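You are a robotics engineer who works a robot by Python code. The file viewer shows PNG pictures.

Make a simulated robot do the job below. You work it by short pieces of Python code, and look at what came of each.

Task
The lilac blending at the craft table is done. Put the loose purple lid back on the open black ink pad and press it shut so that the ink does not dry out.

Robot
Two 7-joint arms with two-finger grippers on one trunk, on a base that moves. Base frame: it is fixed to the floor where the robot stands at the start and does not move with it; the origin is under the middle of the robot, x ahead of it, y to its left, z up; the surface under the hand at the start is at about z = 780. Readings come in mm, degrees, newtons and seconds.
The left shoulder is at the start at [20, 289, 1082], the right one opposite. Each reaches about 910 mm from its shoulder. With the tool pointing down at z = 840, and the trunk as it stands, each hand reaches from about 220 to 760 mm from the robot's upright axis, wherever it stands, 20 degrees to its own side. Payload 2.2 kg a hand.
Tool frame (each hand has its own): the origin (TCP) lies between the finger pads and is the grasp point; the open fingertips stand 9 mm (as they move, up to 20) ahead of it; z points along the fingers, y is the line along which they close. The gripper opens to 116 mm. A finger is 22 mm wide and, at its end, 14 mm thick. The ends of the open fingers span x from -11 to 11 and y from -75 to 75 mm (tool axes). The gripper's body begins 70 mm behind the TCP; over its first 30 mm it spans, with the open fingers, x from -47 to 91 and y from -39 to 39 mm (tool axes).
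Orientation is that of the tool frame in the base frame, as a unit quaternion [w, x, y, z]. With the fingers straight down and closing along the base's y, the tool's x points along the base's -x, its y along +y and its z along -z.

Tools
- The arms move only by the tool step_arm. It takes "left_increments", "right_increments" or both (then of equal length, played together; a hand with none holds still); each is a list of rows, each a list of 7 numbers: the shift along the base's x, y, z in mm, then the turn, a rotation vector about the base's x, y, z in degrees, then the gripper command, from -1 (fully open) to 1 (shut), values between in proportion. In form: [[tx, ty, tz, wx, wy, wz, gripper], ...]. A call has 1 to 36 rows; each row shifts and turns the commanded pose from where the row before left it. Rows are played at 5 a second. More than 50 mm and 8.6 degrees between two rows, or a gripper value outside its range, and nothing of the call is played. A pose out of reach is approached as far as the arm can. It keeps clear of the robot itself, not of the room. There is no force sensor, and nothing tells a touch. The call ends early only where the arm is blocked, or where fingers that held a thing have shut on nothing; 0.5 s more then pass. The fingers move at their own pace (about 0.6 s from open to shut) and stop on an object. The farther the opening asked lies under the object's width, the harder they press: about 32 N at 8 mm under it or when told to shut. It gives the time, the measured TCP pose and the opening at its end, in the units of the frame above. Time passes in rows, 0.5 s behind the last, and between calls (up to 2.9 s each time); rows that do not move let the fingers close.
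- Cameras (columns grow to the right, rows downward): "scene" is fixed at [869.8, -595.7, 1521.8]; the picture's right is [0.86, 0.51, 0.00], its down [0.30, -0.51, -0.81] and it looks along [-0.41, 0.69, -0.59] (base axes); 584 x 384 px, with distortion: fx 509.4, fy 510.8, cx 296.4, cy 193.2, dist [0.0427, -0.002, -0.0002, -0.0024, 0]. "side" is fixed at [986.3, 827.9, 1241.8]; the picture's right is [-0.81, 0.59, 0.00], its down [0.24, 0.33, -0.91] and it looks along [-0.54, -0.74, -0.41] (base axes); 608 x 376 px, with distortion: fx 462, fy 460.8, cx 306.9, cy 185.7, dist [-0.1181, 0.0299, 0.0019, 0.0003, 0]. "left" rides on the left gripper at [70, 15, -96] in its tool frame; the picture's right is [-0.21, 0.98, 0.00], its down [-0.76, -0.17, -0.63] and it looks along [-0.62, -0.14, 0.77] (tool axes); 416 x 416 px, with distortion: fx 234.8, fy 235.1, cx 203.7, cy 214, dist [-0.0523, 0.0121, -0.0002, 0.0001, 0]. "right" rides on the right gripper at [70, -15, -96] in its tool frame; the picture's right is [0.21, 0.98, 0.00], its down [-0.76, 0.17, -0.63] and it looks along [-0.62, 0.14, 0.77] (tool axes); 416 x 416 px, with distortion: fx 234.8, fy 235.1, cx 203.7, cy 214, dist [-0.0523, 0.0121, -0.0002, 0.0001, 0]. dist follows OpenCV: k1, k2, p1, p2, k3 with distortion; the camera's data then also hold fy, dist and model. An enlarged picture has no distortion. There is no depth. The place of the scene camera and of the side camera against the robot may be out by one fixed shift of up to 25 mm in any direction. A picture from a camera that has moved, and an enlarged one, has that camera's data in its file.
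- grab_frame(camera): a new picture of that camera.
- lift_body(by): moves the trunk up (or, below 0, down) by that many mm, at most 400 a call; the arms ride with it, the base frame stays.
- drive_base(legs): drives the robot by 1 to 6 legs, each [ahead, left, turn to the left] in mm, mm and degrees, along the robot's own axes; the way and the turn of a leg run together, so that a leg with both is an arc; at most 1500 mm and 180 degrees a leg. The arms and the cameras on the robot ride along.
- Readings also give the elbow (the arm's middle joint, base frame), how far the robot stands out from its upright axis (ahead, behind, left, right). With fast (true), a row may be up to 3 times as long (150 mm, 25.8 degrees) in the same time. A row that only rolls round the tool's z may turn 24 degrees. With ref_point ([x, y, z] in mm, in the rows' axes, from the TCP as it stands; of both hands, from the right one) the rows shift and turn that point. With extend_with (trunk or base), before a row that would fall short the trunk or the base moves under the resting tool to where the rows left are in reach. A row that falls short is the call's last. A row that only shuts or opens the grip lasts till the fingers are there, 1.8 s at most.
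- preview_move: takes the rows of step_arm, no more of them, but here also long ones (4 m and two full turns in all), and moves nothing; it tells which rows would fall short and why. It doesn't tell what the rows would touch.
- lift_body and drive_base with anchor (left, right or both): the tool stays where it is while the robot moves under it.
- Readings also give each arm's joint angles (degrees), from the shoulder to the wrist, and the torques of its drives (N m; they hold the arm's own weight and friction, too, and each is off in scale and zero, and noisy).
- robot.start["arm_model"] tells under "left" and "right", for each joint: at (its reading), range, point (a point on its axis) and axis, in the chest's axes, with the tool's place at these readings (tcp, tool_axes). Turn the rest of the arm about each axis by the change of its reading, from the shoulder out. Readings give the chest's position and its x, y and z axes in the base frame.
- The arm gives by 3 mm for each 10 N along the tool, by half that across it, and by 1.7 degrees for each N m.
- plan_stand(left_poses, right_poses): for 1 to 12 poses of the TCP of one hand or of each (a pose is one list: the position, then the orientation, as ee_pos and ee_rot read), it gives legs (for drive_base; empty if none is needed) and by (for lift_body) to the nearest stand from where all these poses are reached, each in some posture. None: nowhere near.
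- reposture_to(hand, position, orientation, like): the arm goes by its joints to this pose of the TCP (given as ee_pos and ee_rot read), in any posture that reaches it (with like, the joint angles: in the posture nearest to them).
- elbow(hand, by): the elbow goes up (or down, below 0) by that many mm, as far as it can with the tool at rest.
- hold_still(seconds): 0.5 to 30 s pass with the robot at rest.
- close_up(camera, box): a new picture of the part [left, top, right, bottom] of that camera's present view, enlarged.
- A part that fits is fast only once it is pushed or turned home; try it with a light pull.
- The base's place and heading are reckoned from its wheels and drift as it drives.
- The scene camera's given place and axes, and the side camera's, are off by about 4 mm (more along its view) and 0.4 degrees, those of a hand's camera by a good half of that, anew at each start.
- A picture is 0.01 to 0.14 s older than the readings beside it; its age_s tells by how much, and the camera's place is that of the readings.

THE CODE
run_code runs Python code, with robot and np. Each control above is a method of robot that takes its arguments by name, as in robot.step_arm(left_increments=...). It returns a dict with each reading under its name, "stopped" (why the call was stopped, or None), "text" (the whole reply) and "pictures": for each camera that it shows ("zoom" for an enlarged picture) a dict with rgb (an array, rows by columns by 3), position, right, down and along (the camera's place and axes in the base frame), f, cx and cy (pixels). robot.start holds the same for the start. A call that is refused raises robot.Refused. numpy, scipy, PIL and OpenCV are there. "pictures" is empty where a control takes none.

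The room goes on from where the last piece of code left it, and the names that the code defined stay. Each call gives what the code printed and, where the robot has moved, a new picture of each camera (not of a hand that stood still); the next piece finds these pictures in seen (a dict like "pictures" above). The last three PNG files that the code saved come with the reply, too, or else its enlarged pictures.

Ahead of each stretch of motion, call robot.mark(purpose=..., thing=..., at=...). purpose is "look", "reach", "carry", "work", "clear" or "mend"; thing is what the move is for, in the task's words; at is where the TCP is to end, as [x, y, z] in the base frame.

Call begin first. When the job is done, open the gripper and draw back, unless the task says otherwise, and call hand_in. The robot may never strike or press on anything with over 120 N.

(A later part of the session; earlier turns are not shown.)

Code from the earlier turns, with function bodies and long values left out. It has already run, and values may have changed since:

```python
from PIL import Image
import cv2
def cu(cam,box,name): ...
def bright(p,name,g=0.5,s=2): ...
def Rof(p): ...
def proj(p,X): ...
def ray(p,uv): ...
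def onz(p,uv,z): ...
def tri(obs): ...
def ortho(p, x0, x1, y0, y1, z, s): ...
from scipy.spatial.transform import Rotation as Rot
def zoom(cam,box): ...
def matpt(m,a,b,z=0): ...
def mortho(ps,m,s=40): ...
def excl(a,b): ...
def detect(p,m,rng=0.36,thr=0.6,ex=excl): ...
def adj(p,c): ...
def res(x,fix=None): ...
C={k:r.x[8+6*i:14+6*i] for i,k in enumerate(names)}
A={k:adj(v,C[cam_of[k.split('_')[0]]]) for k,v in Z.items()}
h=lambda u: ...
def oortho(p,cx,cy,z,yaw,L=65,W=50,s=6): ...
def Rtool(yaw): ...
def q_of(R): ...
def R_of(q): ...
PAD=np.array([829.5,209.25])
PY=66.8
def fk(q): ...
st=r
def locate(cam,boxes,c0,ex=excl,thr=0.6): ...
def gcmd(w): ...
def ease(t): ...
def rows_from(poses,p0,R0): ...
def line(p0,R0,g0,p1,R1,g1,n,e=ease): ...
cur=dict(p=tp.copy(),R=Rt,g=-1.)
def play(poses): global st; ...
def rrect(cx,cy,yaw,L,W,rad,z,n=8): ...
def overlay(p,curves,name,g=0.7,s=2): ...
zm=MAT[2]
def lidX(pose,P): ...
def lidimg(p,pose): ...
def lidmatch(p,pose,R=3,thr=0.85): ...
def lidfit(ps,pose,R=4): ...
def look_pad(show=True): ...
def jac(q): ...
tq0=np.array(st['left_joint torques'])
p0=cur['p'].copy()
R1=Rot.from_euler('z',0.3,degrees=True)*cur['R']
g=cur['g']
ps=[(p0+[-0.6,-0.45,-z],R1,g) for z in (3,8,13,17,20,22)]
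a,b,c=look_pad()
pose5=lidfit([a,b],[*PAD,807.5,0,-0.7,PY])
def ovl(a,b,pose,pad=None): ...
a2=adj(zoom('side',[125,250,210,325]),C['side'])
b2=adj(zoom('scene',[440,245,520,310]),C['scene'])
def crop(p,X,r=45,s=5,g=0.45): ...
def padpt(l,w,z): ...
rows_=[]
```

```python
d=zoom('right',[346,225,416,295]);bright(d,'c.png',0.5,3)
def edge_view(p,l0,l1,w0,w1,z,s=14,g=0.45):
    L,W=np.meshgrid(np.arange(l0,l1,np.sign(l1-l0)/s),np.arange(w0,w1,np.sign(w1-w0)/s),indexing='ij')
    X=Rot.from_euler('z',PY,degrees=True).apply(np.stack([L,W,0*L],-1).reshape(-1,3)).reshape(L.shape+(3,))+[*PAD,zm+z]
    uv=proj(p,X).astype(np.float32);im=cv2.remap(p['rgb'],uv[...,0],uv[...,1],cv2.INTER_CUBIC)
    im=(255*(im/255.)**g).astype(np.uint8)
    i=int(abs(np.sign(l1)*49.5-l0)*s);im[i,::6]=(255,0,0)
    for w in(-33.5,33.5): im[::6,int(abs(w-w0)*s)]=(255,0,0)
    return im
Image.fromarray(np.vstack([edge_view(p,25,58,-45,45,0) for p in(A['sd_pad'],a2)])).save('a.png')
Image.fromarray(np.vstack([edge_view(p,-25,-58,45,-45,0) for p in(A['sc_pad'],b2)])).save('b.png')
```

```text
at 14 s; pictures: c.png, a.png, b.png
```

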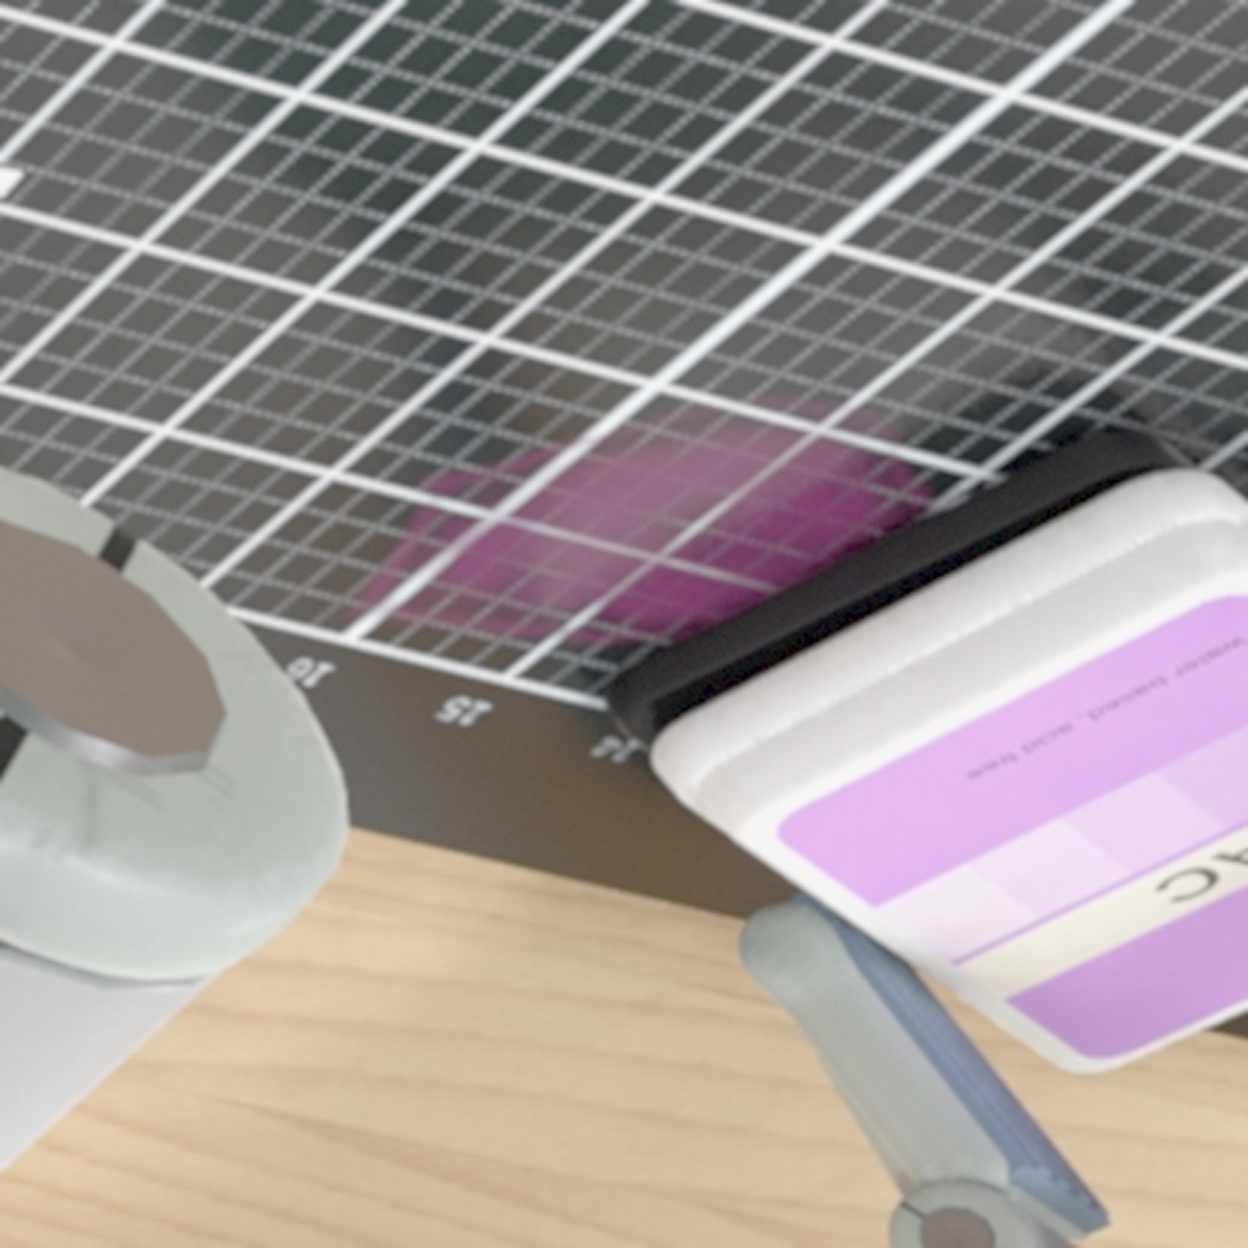

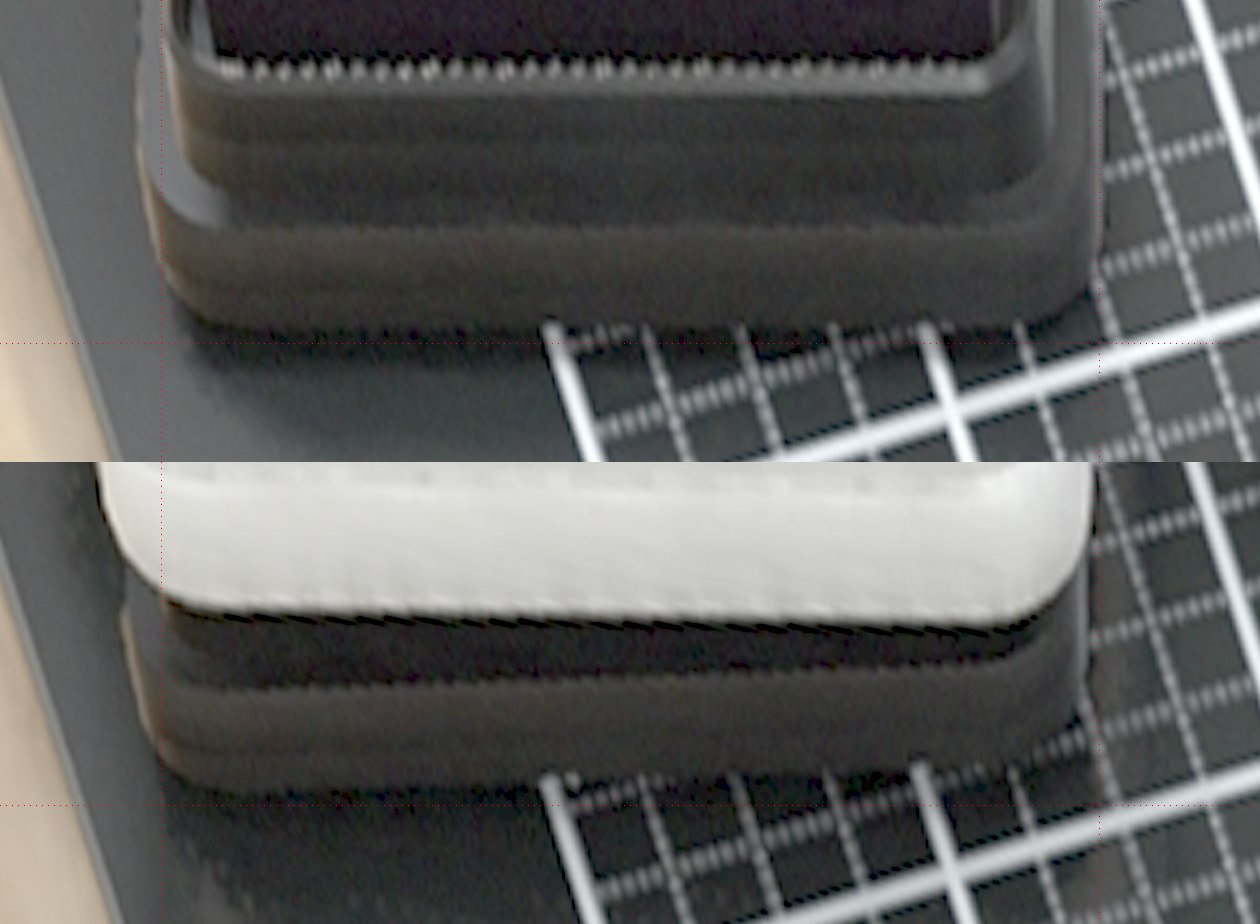

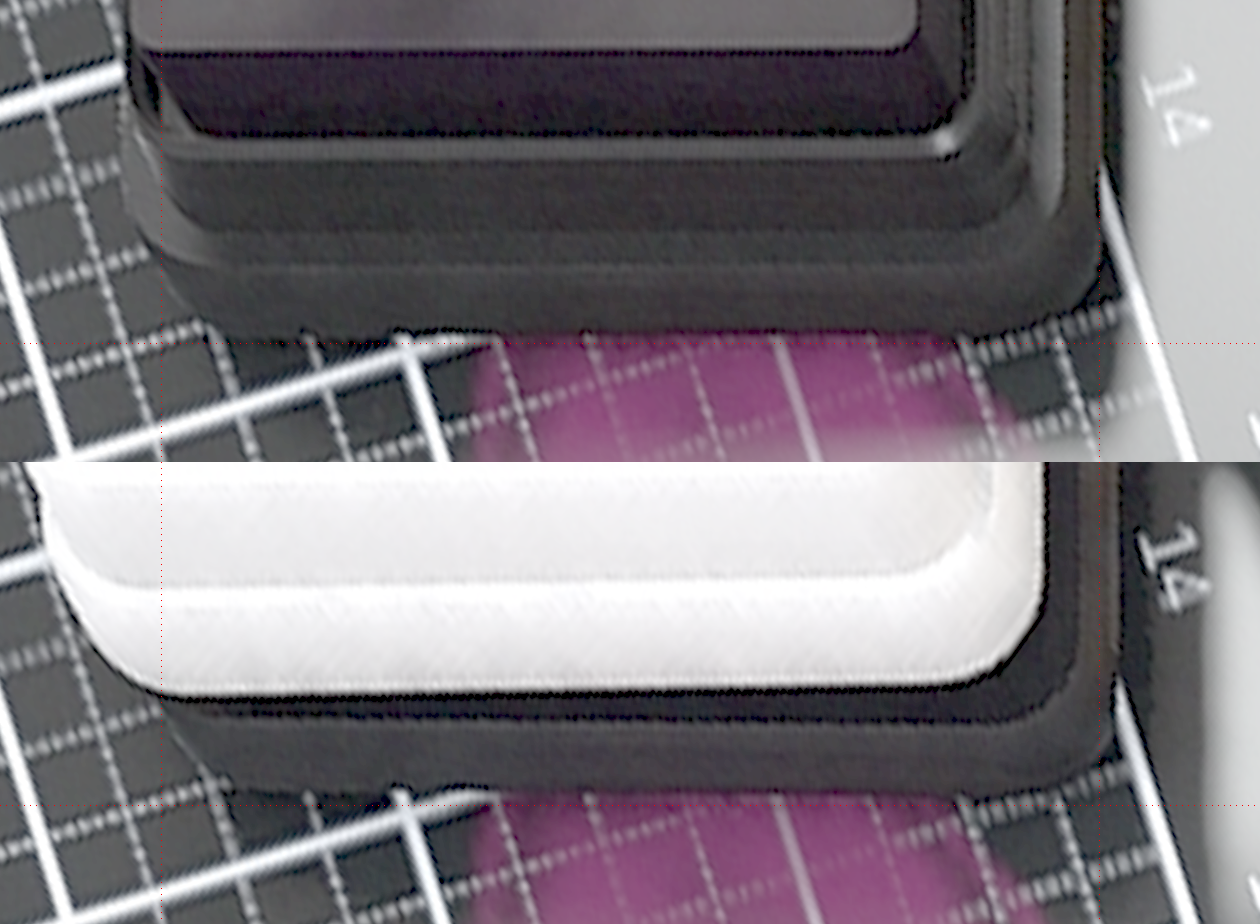

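```python
robot.mark(purpose="mend",thing="purple lid",at=[827.6,210.3,821.5])
p0=cur['p'].copy();R0=cur['R'];R1=Rot.from_euler('z',0.9,degrees=True)*R0;g=cur['g']
play([(p0+[0,0,3],R0,g),(p0+[0.3,-0.1,6],R0,g),(p0+[1.2,-0.4,8],R1,g)])
def look2():
    return adj(zoom('side',[125,250,210,325]),C['side']),adj(zoom('scene',[440,245,520,310]),C['scene'])
a2,b2=look2()
pose6=lidfit([a2,b2],[*PAD,810,0,0,PY]);print('err',pose6[:2]-PAD,pose6[5]-PY)
print(np.array(st['left_joint torques'])-tq0)
Image.fromarray(np.vstack([edge_view(p,25,58,-45,45,0) for p in(A['sd_pad'],a2)])).save('a.png')
Image.fromarray(np.vstack([edge_view(p,-25,-58,45,-45,0) for p in(A['sc_pad'],b2)])).save('b.png')
bright(b2,'c.png',0.5)
```

```text
stopped: None t 14.7 cmd [827.8 209.4 819.4] pos [827.2, 210.9, 820.8] roterr [ 0.06 -0.1  -0.08] w 64.0
[114.1, -15.3, 4.6, 57.8, 2.3, -55.1, 81.7] [18.56, 5.0, 0.12, -6.74, -0.07, -0.03, -0.08] [190.0, 90.8, 1082.2]
lid [21, 15] [830.23 210.09 810.1    0.05   0.28  67.66] res 0.13
err [0.73 0.84] 0.8595766078864813
[-0.62  0.09 -0.37 -0.01 -0.12 -0.03 -0.01]
at 15 s; pictures: scene, side, a.png, b.png, c.png
```

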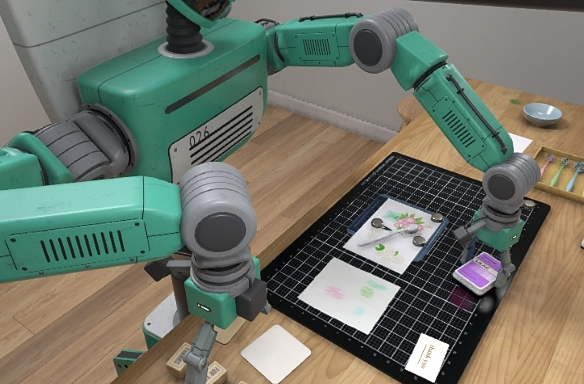

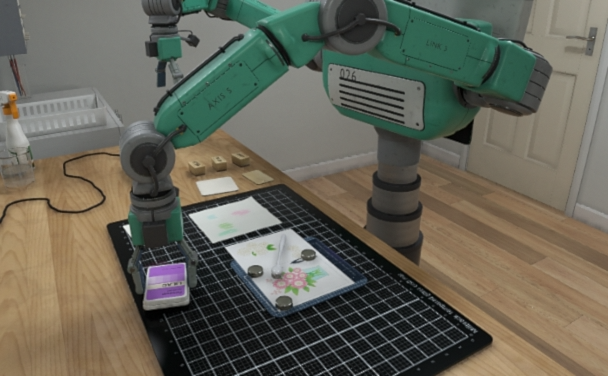

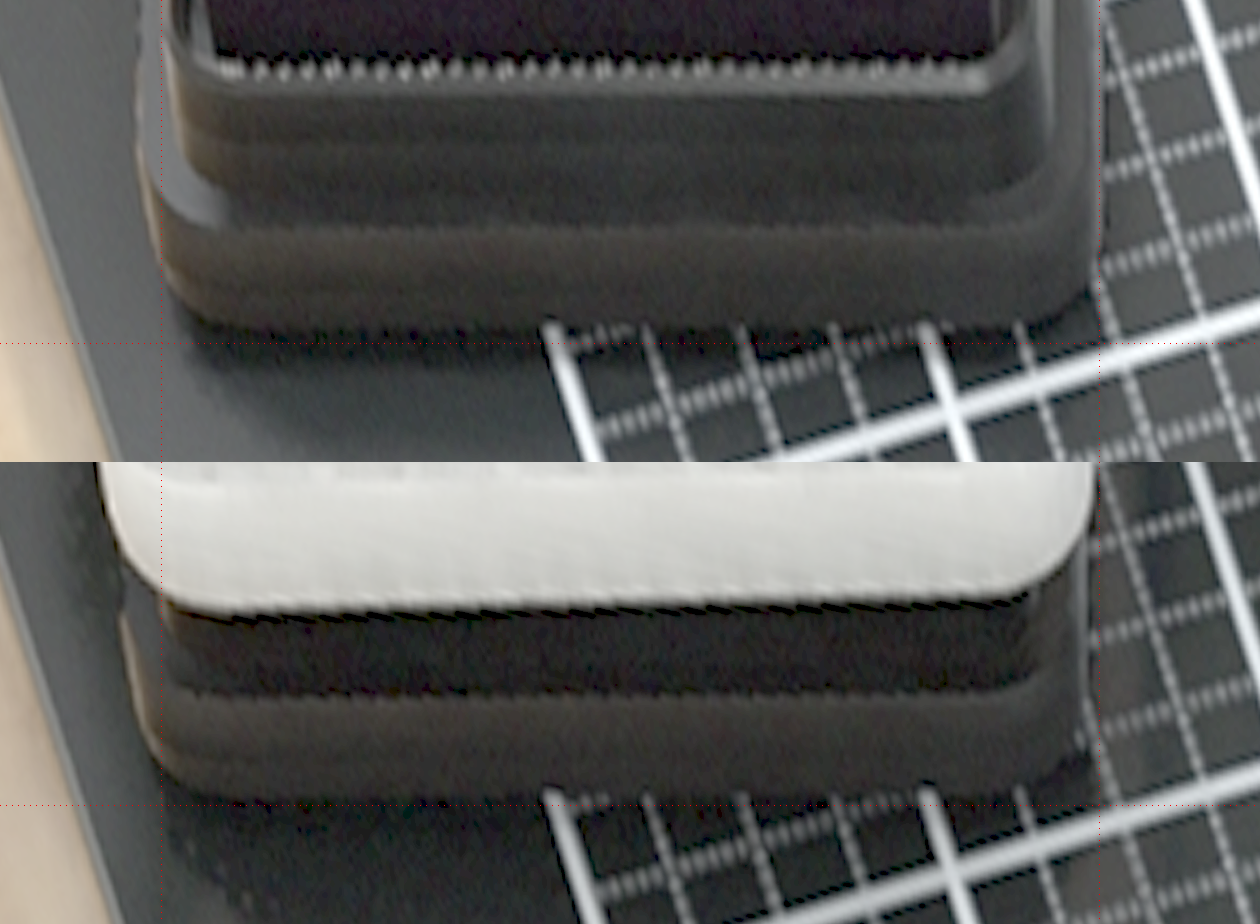

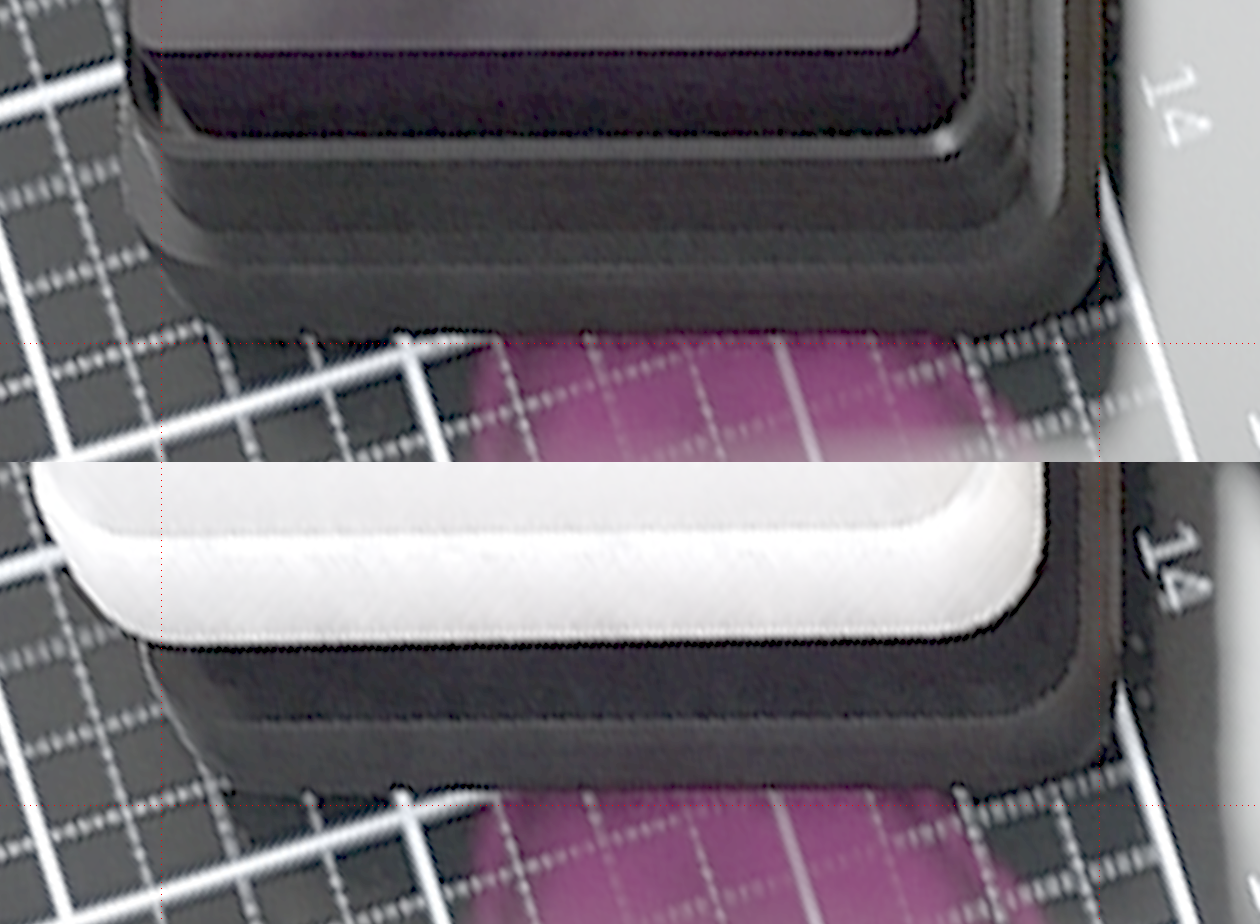

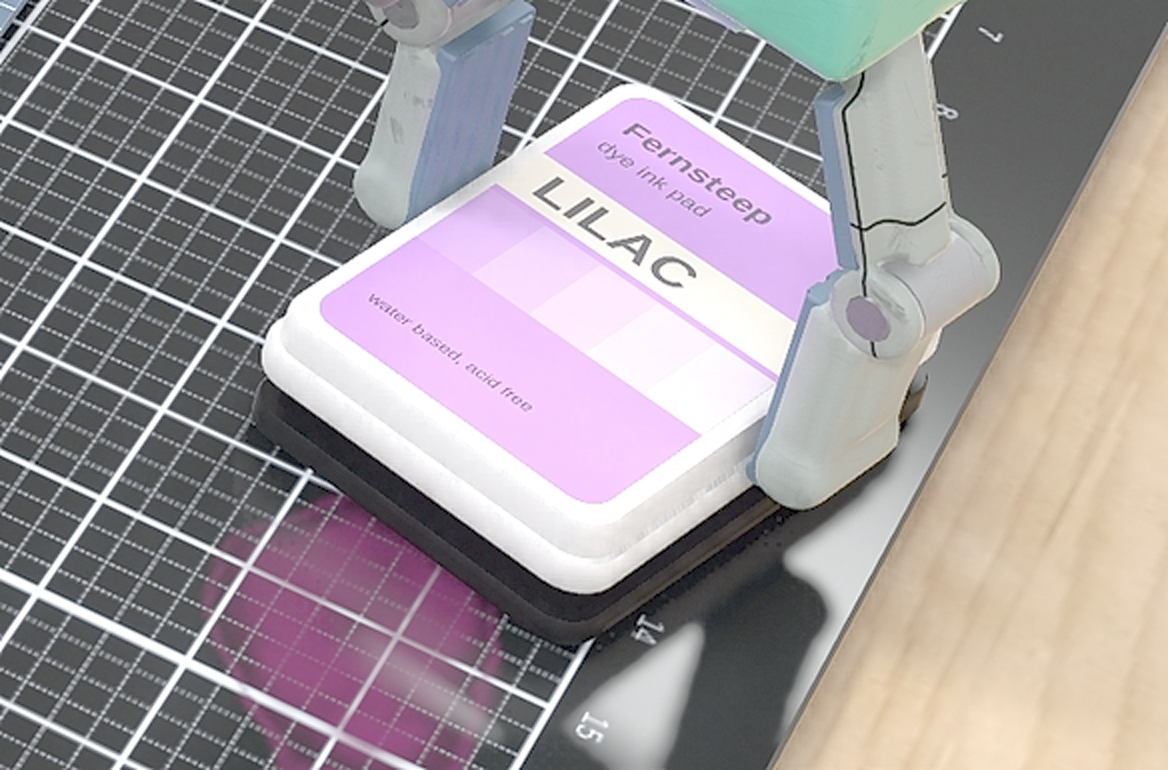

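```python
PAD2=np.array([830.87,209.15]);PY2=67.0
robot.mark(purpose="carry",thing="purple lid",at=[827.8,210.3,815.5])
p0=cur['p'].copy();R0=cur['R'];R1=Rot.from_euler('z',-0.65,degrees=True)*R0;g=cur['g']
play([(p0+[0.7,-0.45,-z],R1,g) for z in (0.3,0.8,1.6,2.6,3.8,5)])
a2,b2=look2()
pose7=lidfit([a2,b2],[*PAD2,807,0,0,PY2]);print('err',pose7[:2]-PAD2,pose7[5]-PY2)
print(np.array(st['left_joint torques'])-tq0)
Image.fromarray(np.vstack([edge_view(p,25,58,-45,45,0) for p in(A['sd_pad'],a2)])).save('a.png')
Image.fromarray(np.vstack([edge_view(p,-25,-58,45,-45,0) for p in(A['sc_pad'],b2)])).save('b.png')
bright(b2,'c.png',0.5)
```

```text
stopped: None t 16.3 cmd [828.5  208.95 814.4 ] pos [828.9, 210.7, 816.4] roterr [0.13 0.22 0.09] w 64.0
[113.2, -15.4, 4.6, 56.9, 2.1, -55.3, 81.4] [19.18, 3.69, 0.01, -6.85, -0.04, -0.09, 0.06] [190.1, 90.7, 1082.2]
lid [21, 14] [831.19 208.47 806.06   0.13   0.3   67.2 ] res 0.14
err [ 0.32 -0.68] 0.20041509203221608
[ 0.   -1.22 -0.48 -0.12 -0.09 -0.09  0.13]
at 16 s; pictures: scene, left, side, a.png, b.png, c.png
```

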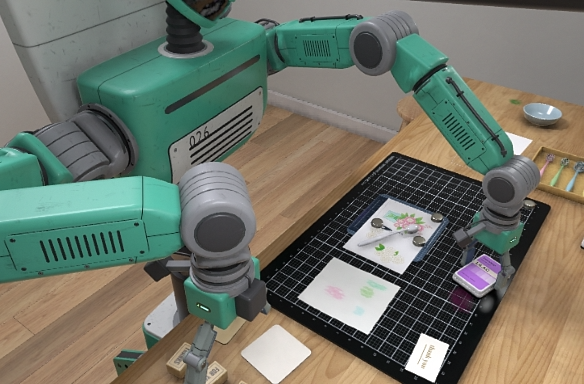

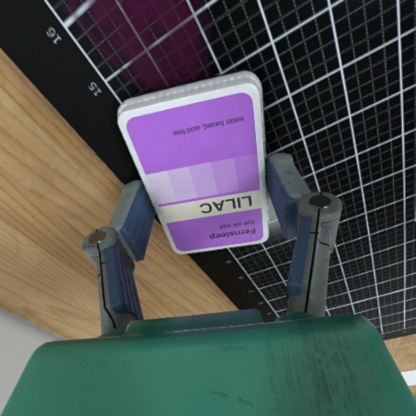

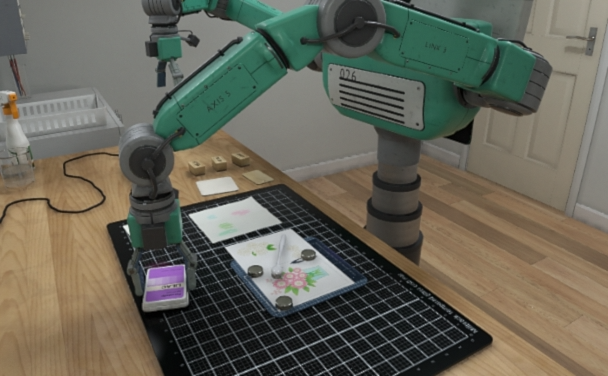

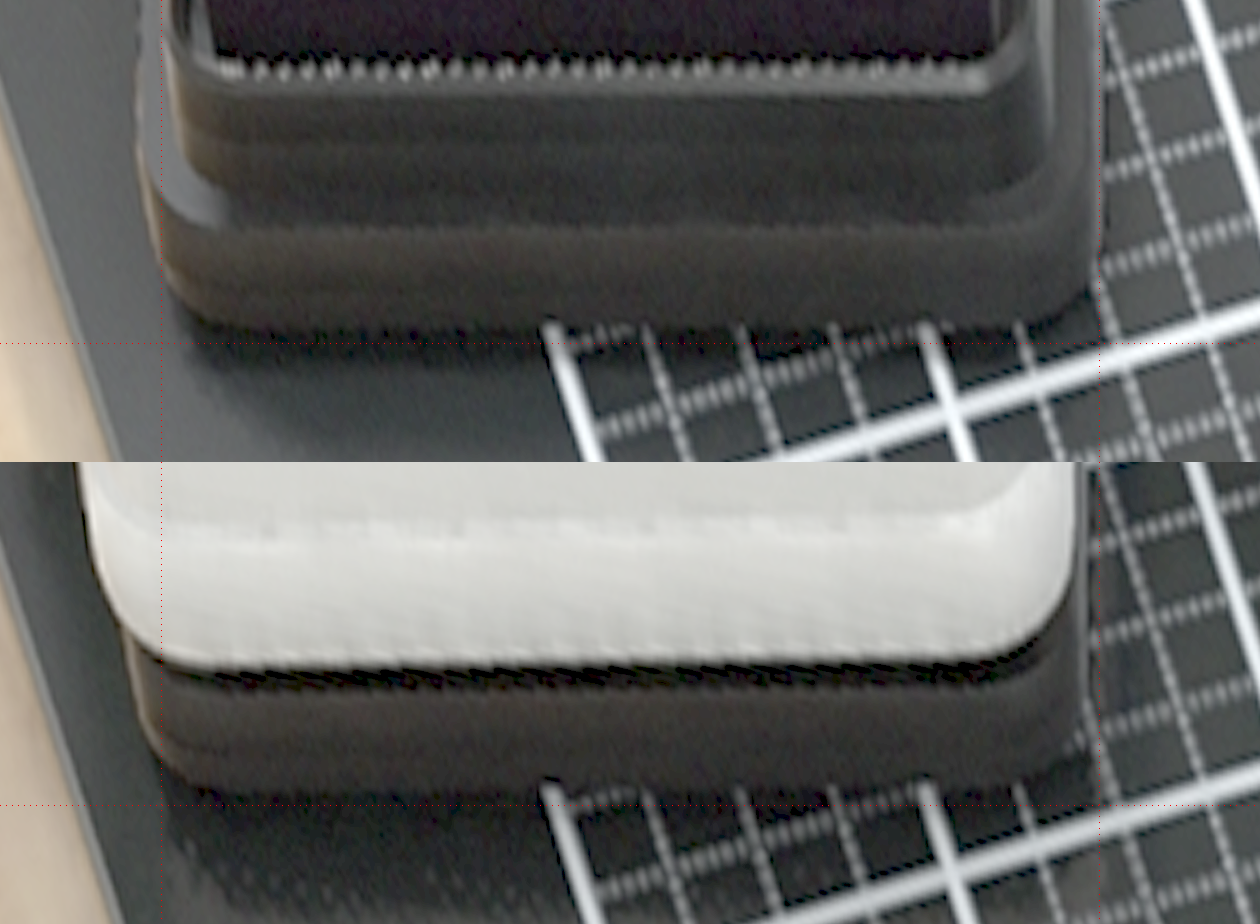

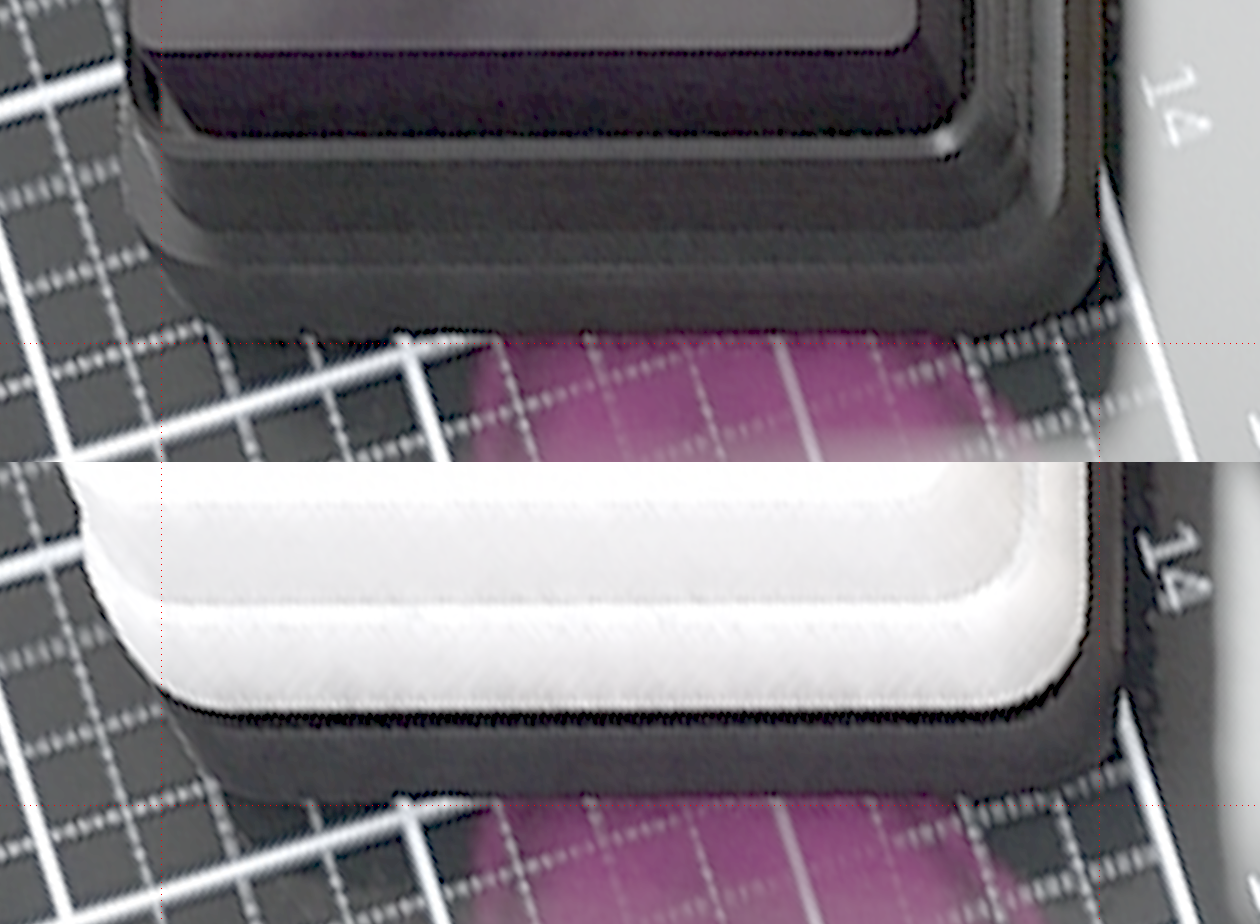

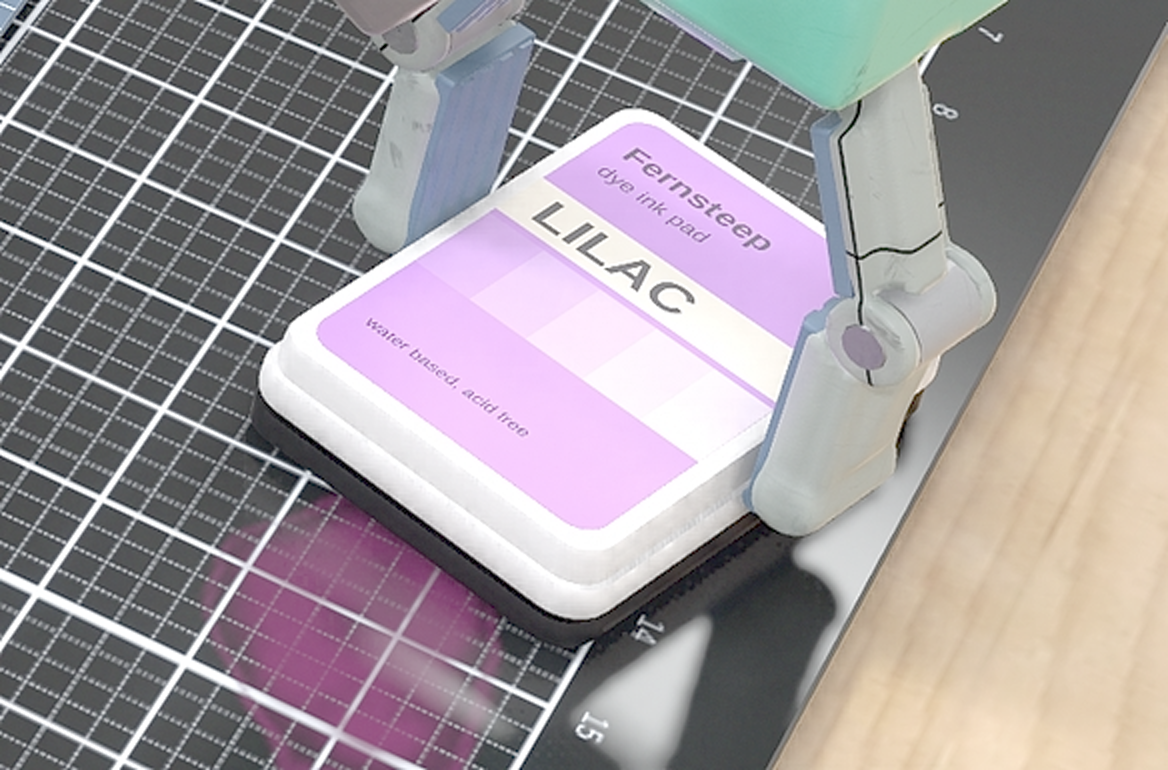

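```python
robot.mark(purpose="work",thing="purple lid",at=[828.5,210.5,813.])
p0=cur['p'].copy();R0=cur['R'];g=cur['g']
play([(p0+[0,0,-z],R0,g) for z in (1.5,3.5,6,8.5,11,13,13)])
def check(z0):
    global a2,b2
    a2,b2=look2()
    pose=lidfit([a2,b2],[*PAD2,z0,0,0,PY2]);print('err',pose[:2]-PAD2,pose[5]-PY2)
    print(np.array(st['left_joint torques'])-tq0)
    Image.fromarray(np.vstack([edge_view(a2,25,58,-45,45,0),edge_view(b2,-25,-58,45,-45,0)])).save('a.png')
    bright(a2,'b.png',0.5);bright(b2,'c.png',0.5)
    return pose
pose8=check(804)
```

```text
stopped: None t 17.7 cmd [828.5  208.95 801.4 ] pos [828.1, 209.0, 814.3] roterr [ 0.19 -0.29  0.09] w 64.0
[112.6, -15.5, 4.4, 56.3, 2.1, -55.1, 81.5] [10.28, 1.41, 1.22, -2.68, 0.15, 0.28, -0.02] [188.4, 89.7, 1082.7]
lid [21, 14] [831.16 208.09 803.58   0.08  -0.01  67.26] res 0.1
err [ 0.29 -1.06] 0.2592304662133955
[-8.9  -3.5   0.73  4.05  0.1   0.28  0.05]
at 18 s; pictures: scene, side, a.png, b.png, c.png
```

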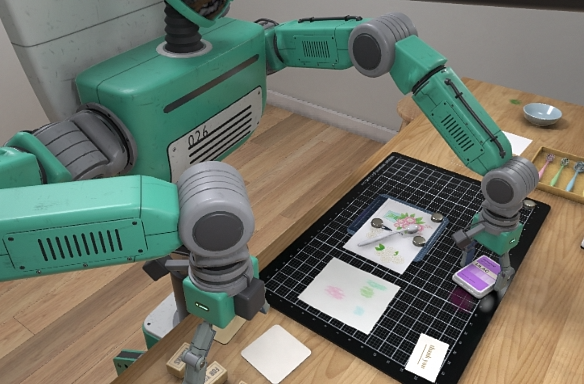

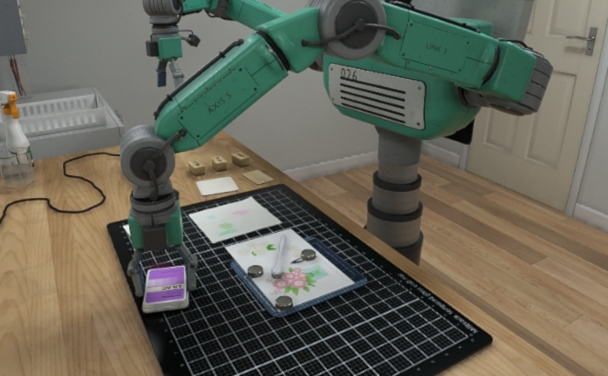

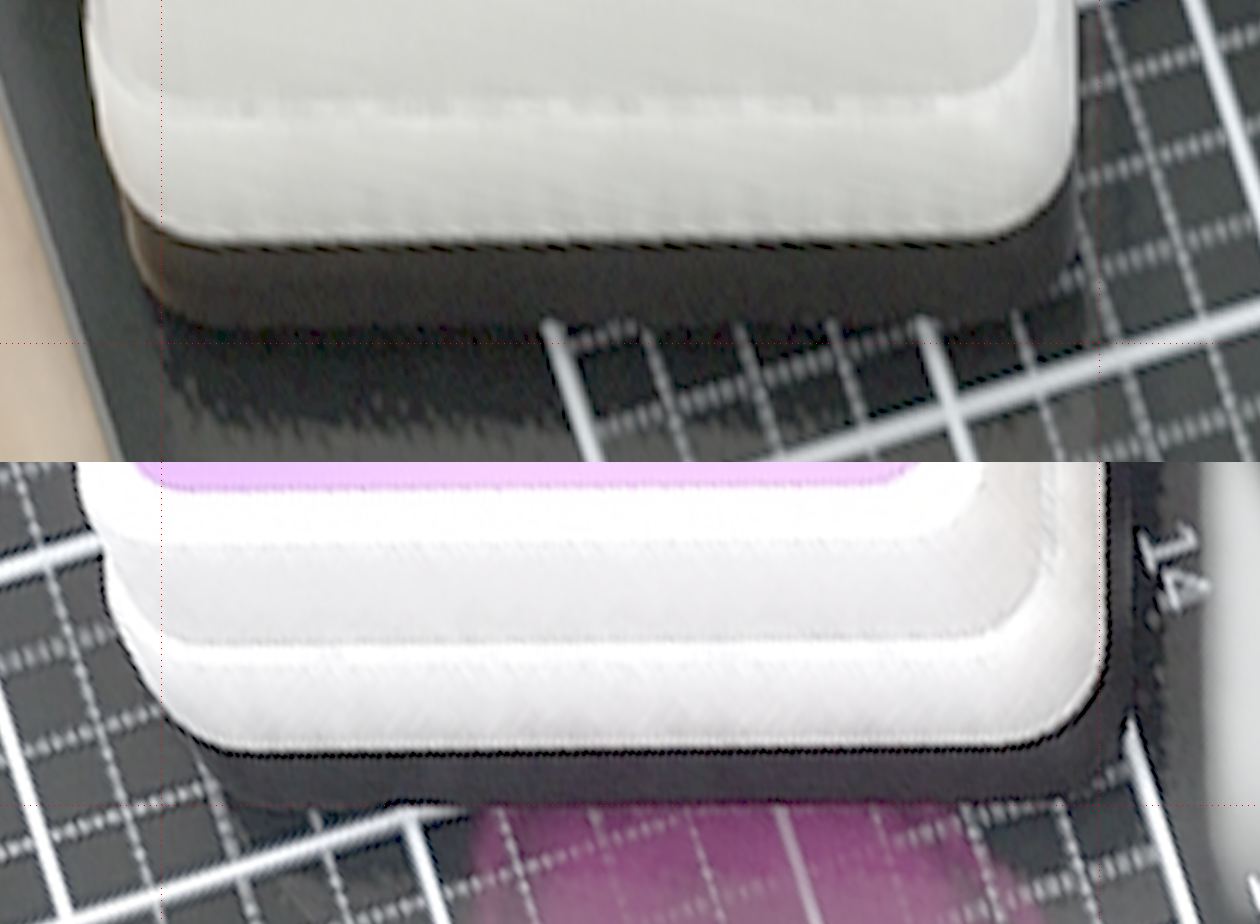

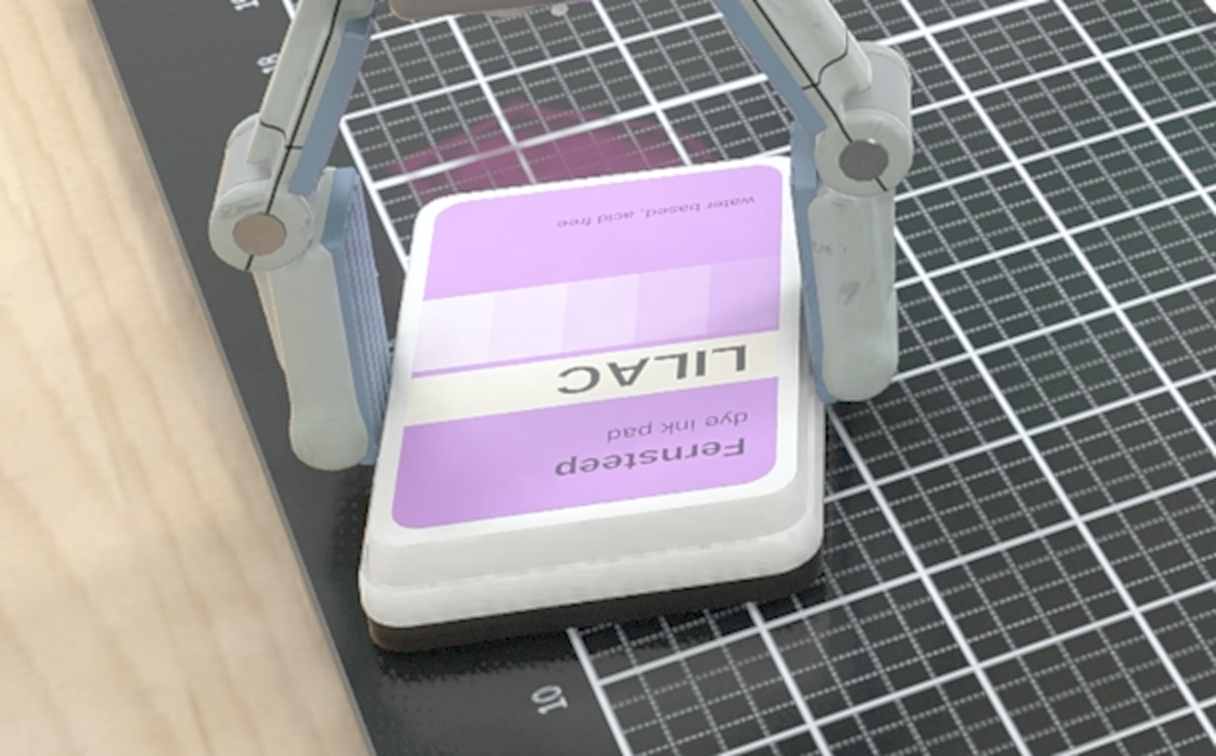

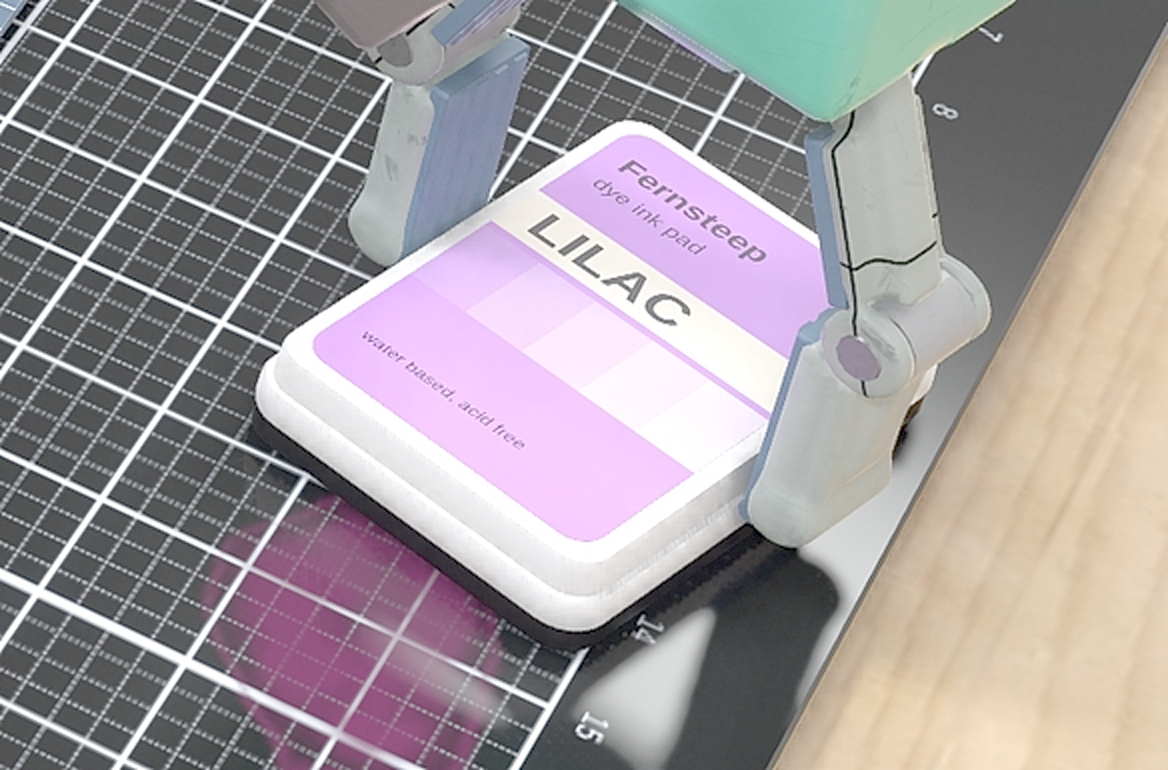

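```python
robot.mark(purpose="work",thing="purple lid",at=[828.2,209.5,813.5])
p0=cur['p'].copy();R0=cur['R'];g=cur['g']
play([(p0+[0,0,-z],R0,g) for z in (3,6,9,9)])
pose9=check(803.3)
```

```text
stopped: None t 18.7 cmd [828.5  208.95 792.4 ] pos [827.6, 209.9, 813.0] roterr [ 0.13 -0.6   0.25] w 64.0
[112.2, -15.4, 4.2, 56.0, 2.1, -54.8, 81.4] [3.66, 2.16, -0.04, 1.34, -0.14, 0.61, 0.01] [186.1, 87.9, 1081.1]
lid [21, 14] [831.33 208.   803.45   0.12   0.08  67.26] res 0.09
err [ 0.46 -1.15] 0.2632931505628875
[-15.52  -2.75  -0.53   8.07  -0.19   0.61   0.08]
at 19 s; pictures: scene, side, a.png, b.png, c.png
```

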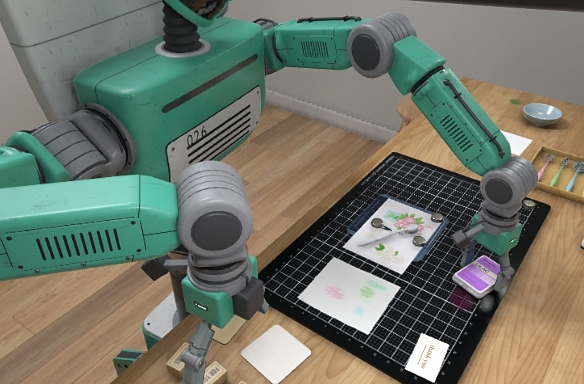

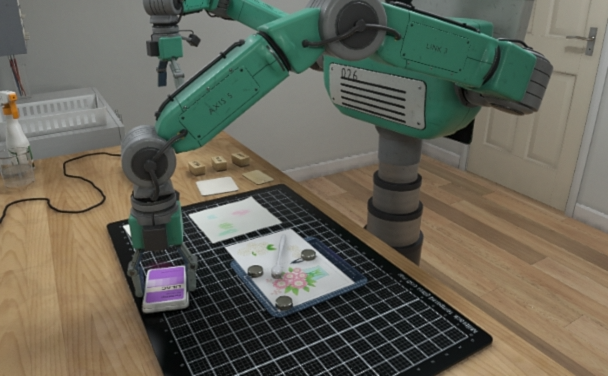

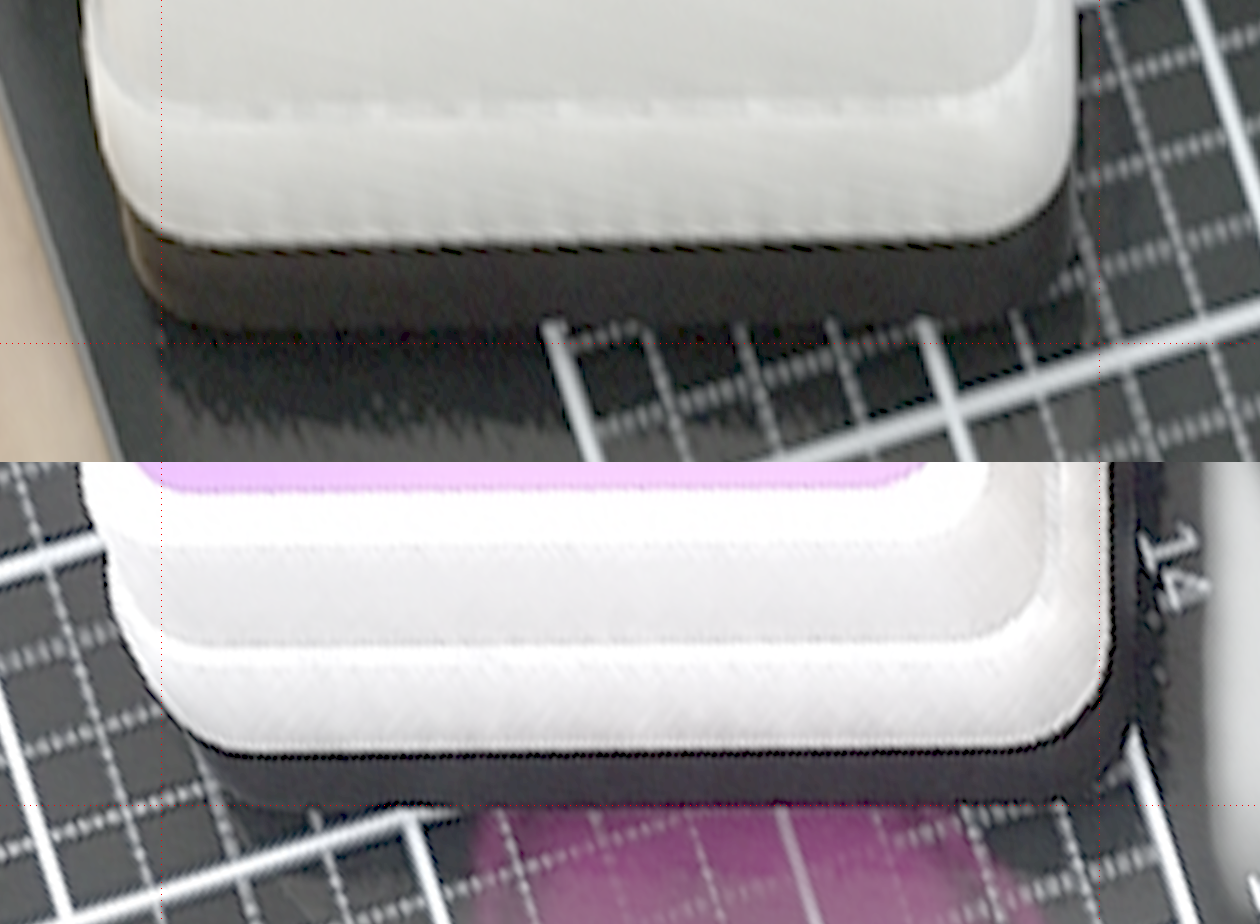

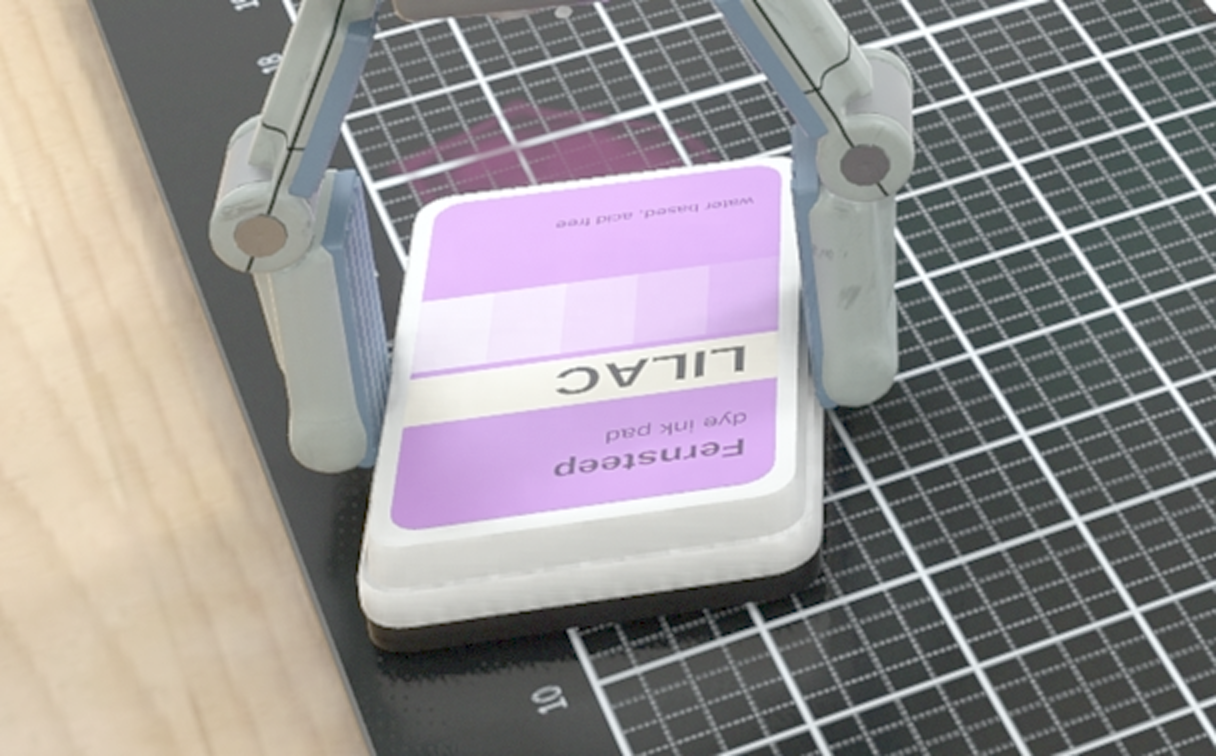

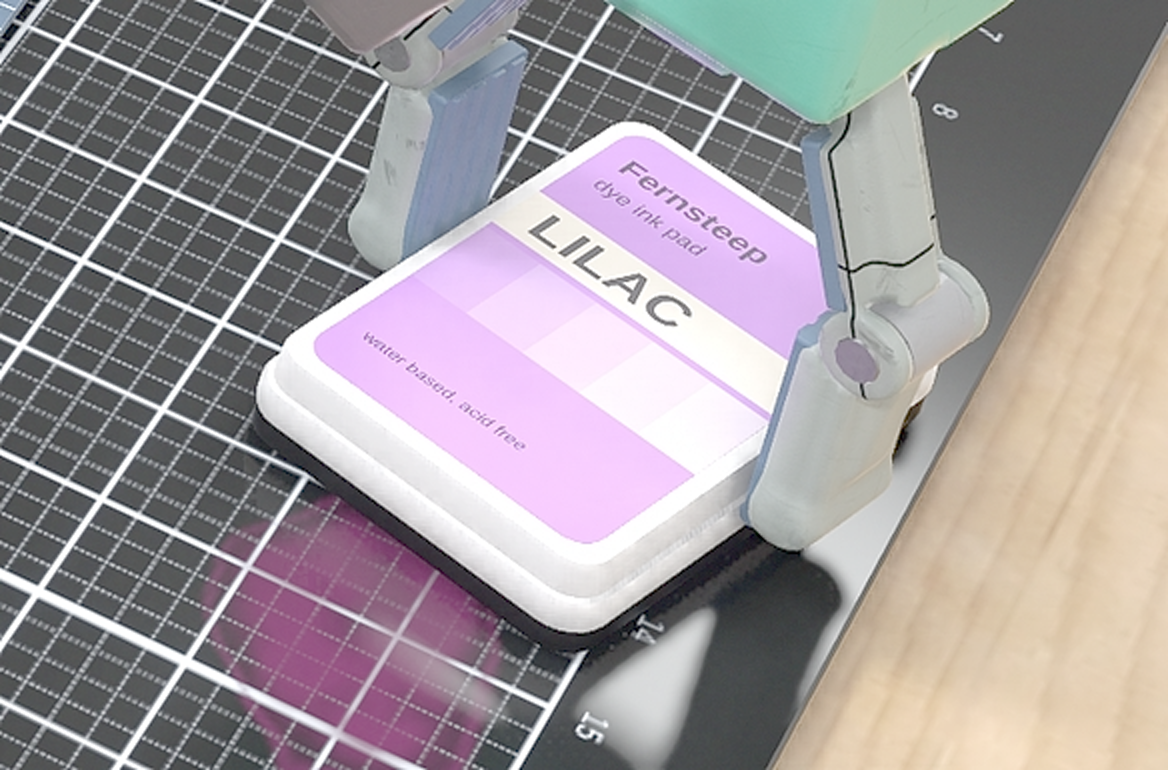

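```python
robot.mark(purpose="work",thing="purple lid",at=[828.2,210.,818.5])
p0=cur['p'].copy();R0=cur['R'];g=cur['g']
play([(p0+[0,0,z],R0,g) for z in (5,12,18,22,24.5)])
pose10=check(808)
```

```text
stopped: None t 20.2 cmd [828.5  208.95 816.9 ] pos [827.9, 209.6, 819.7] roterr [ 0.16 -0.03 -0.  ] w 64.0
[113.7, -15.5, 4.5, 57.5, 2.4, -55.1, 81.4] [19.62, 3.94, 0.56, -7.06, 0.08, -0.19, 0.02] [190.9, 88.0, 1082.5]
lid [21, 15] [830.11 208.47 807.9    0.1    0.8   67.22] res 0.1
err [-0.76 -0.68] 0.22313234216160538
[ 0.44 -0.97  0.07 -0.33  0.03 -0.19  0.09]
at 20 s; pictures: scene, left, side, a.png, b.png, c.png
```

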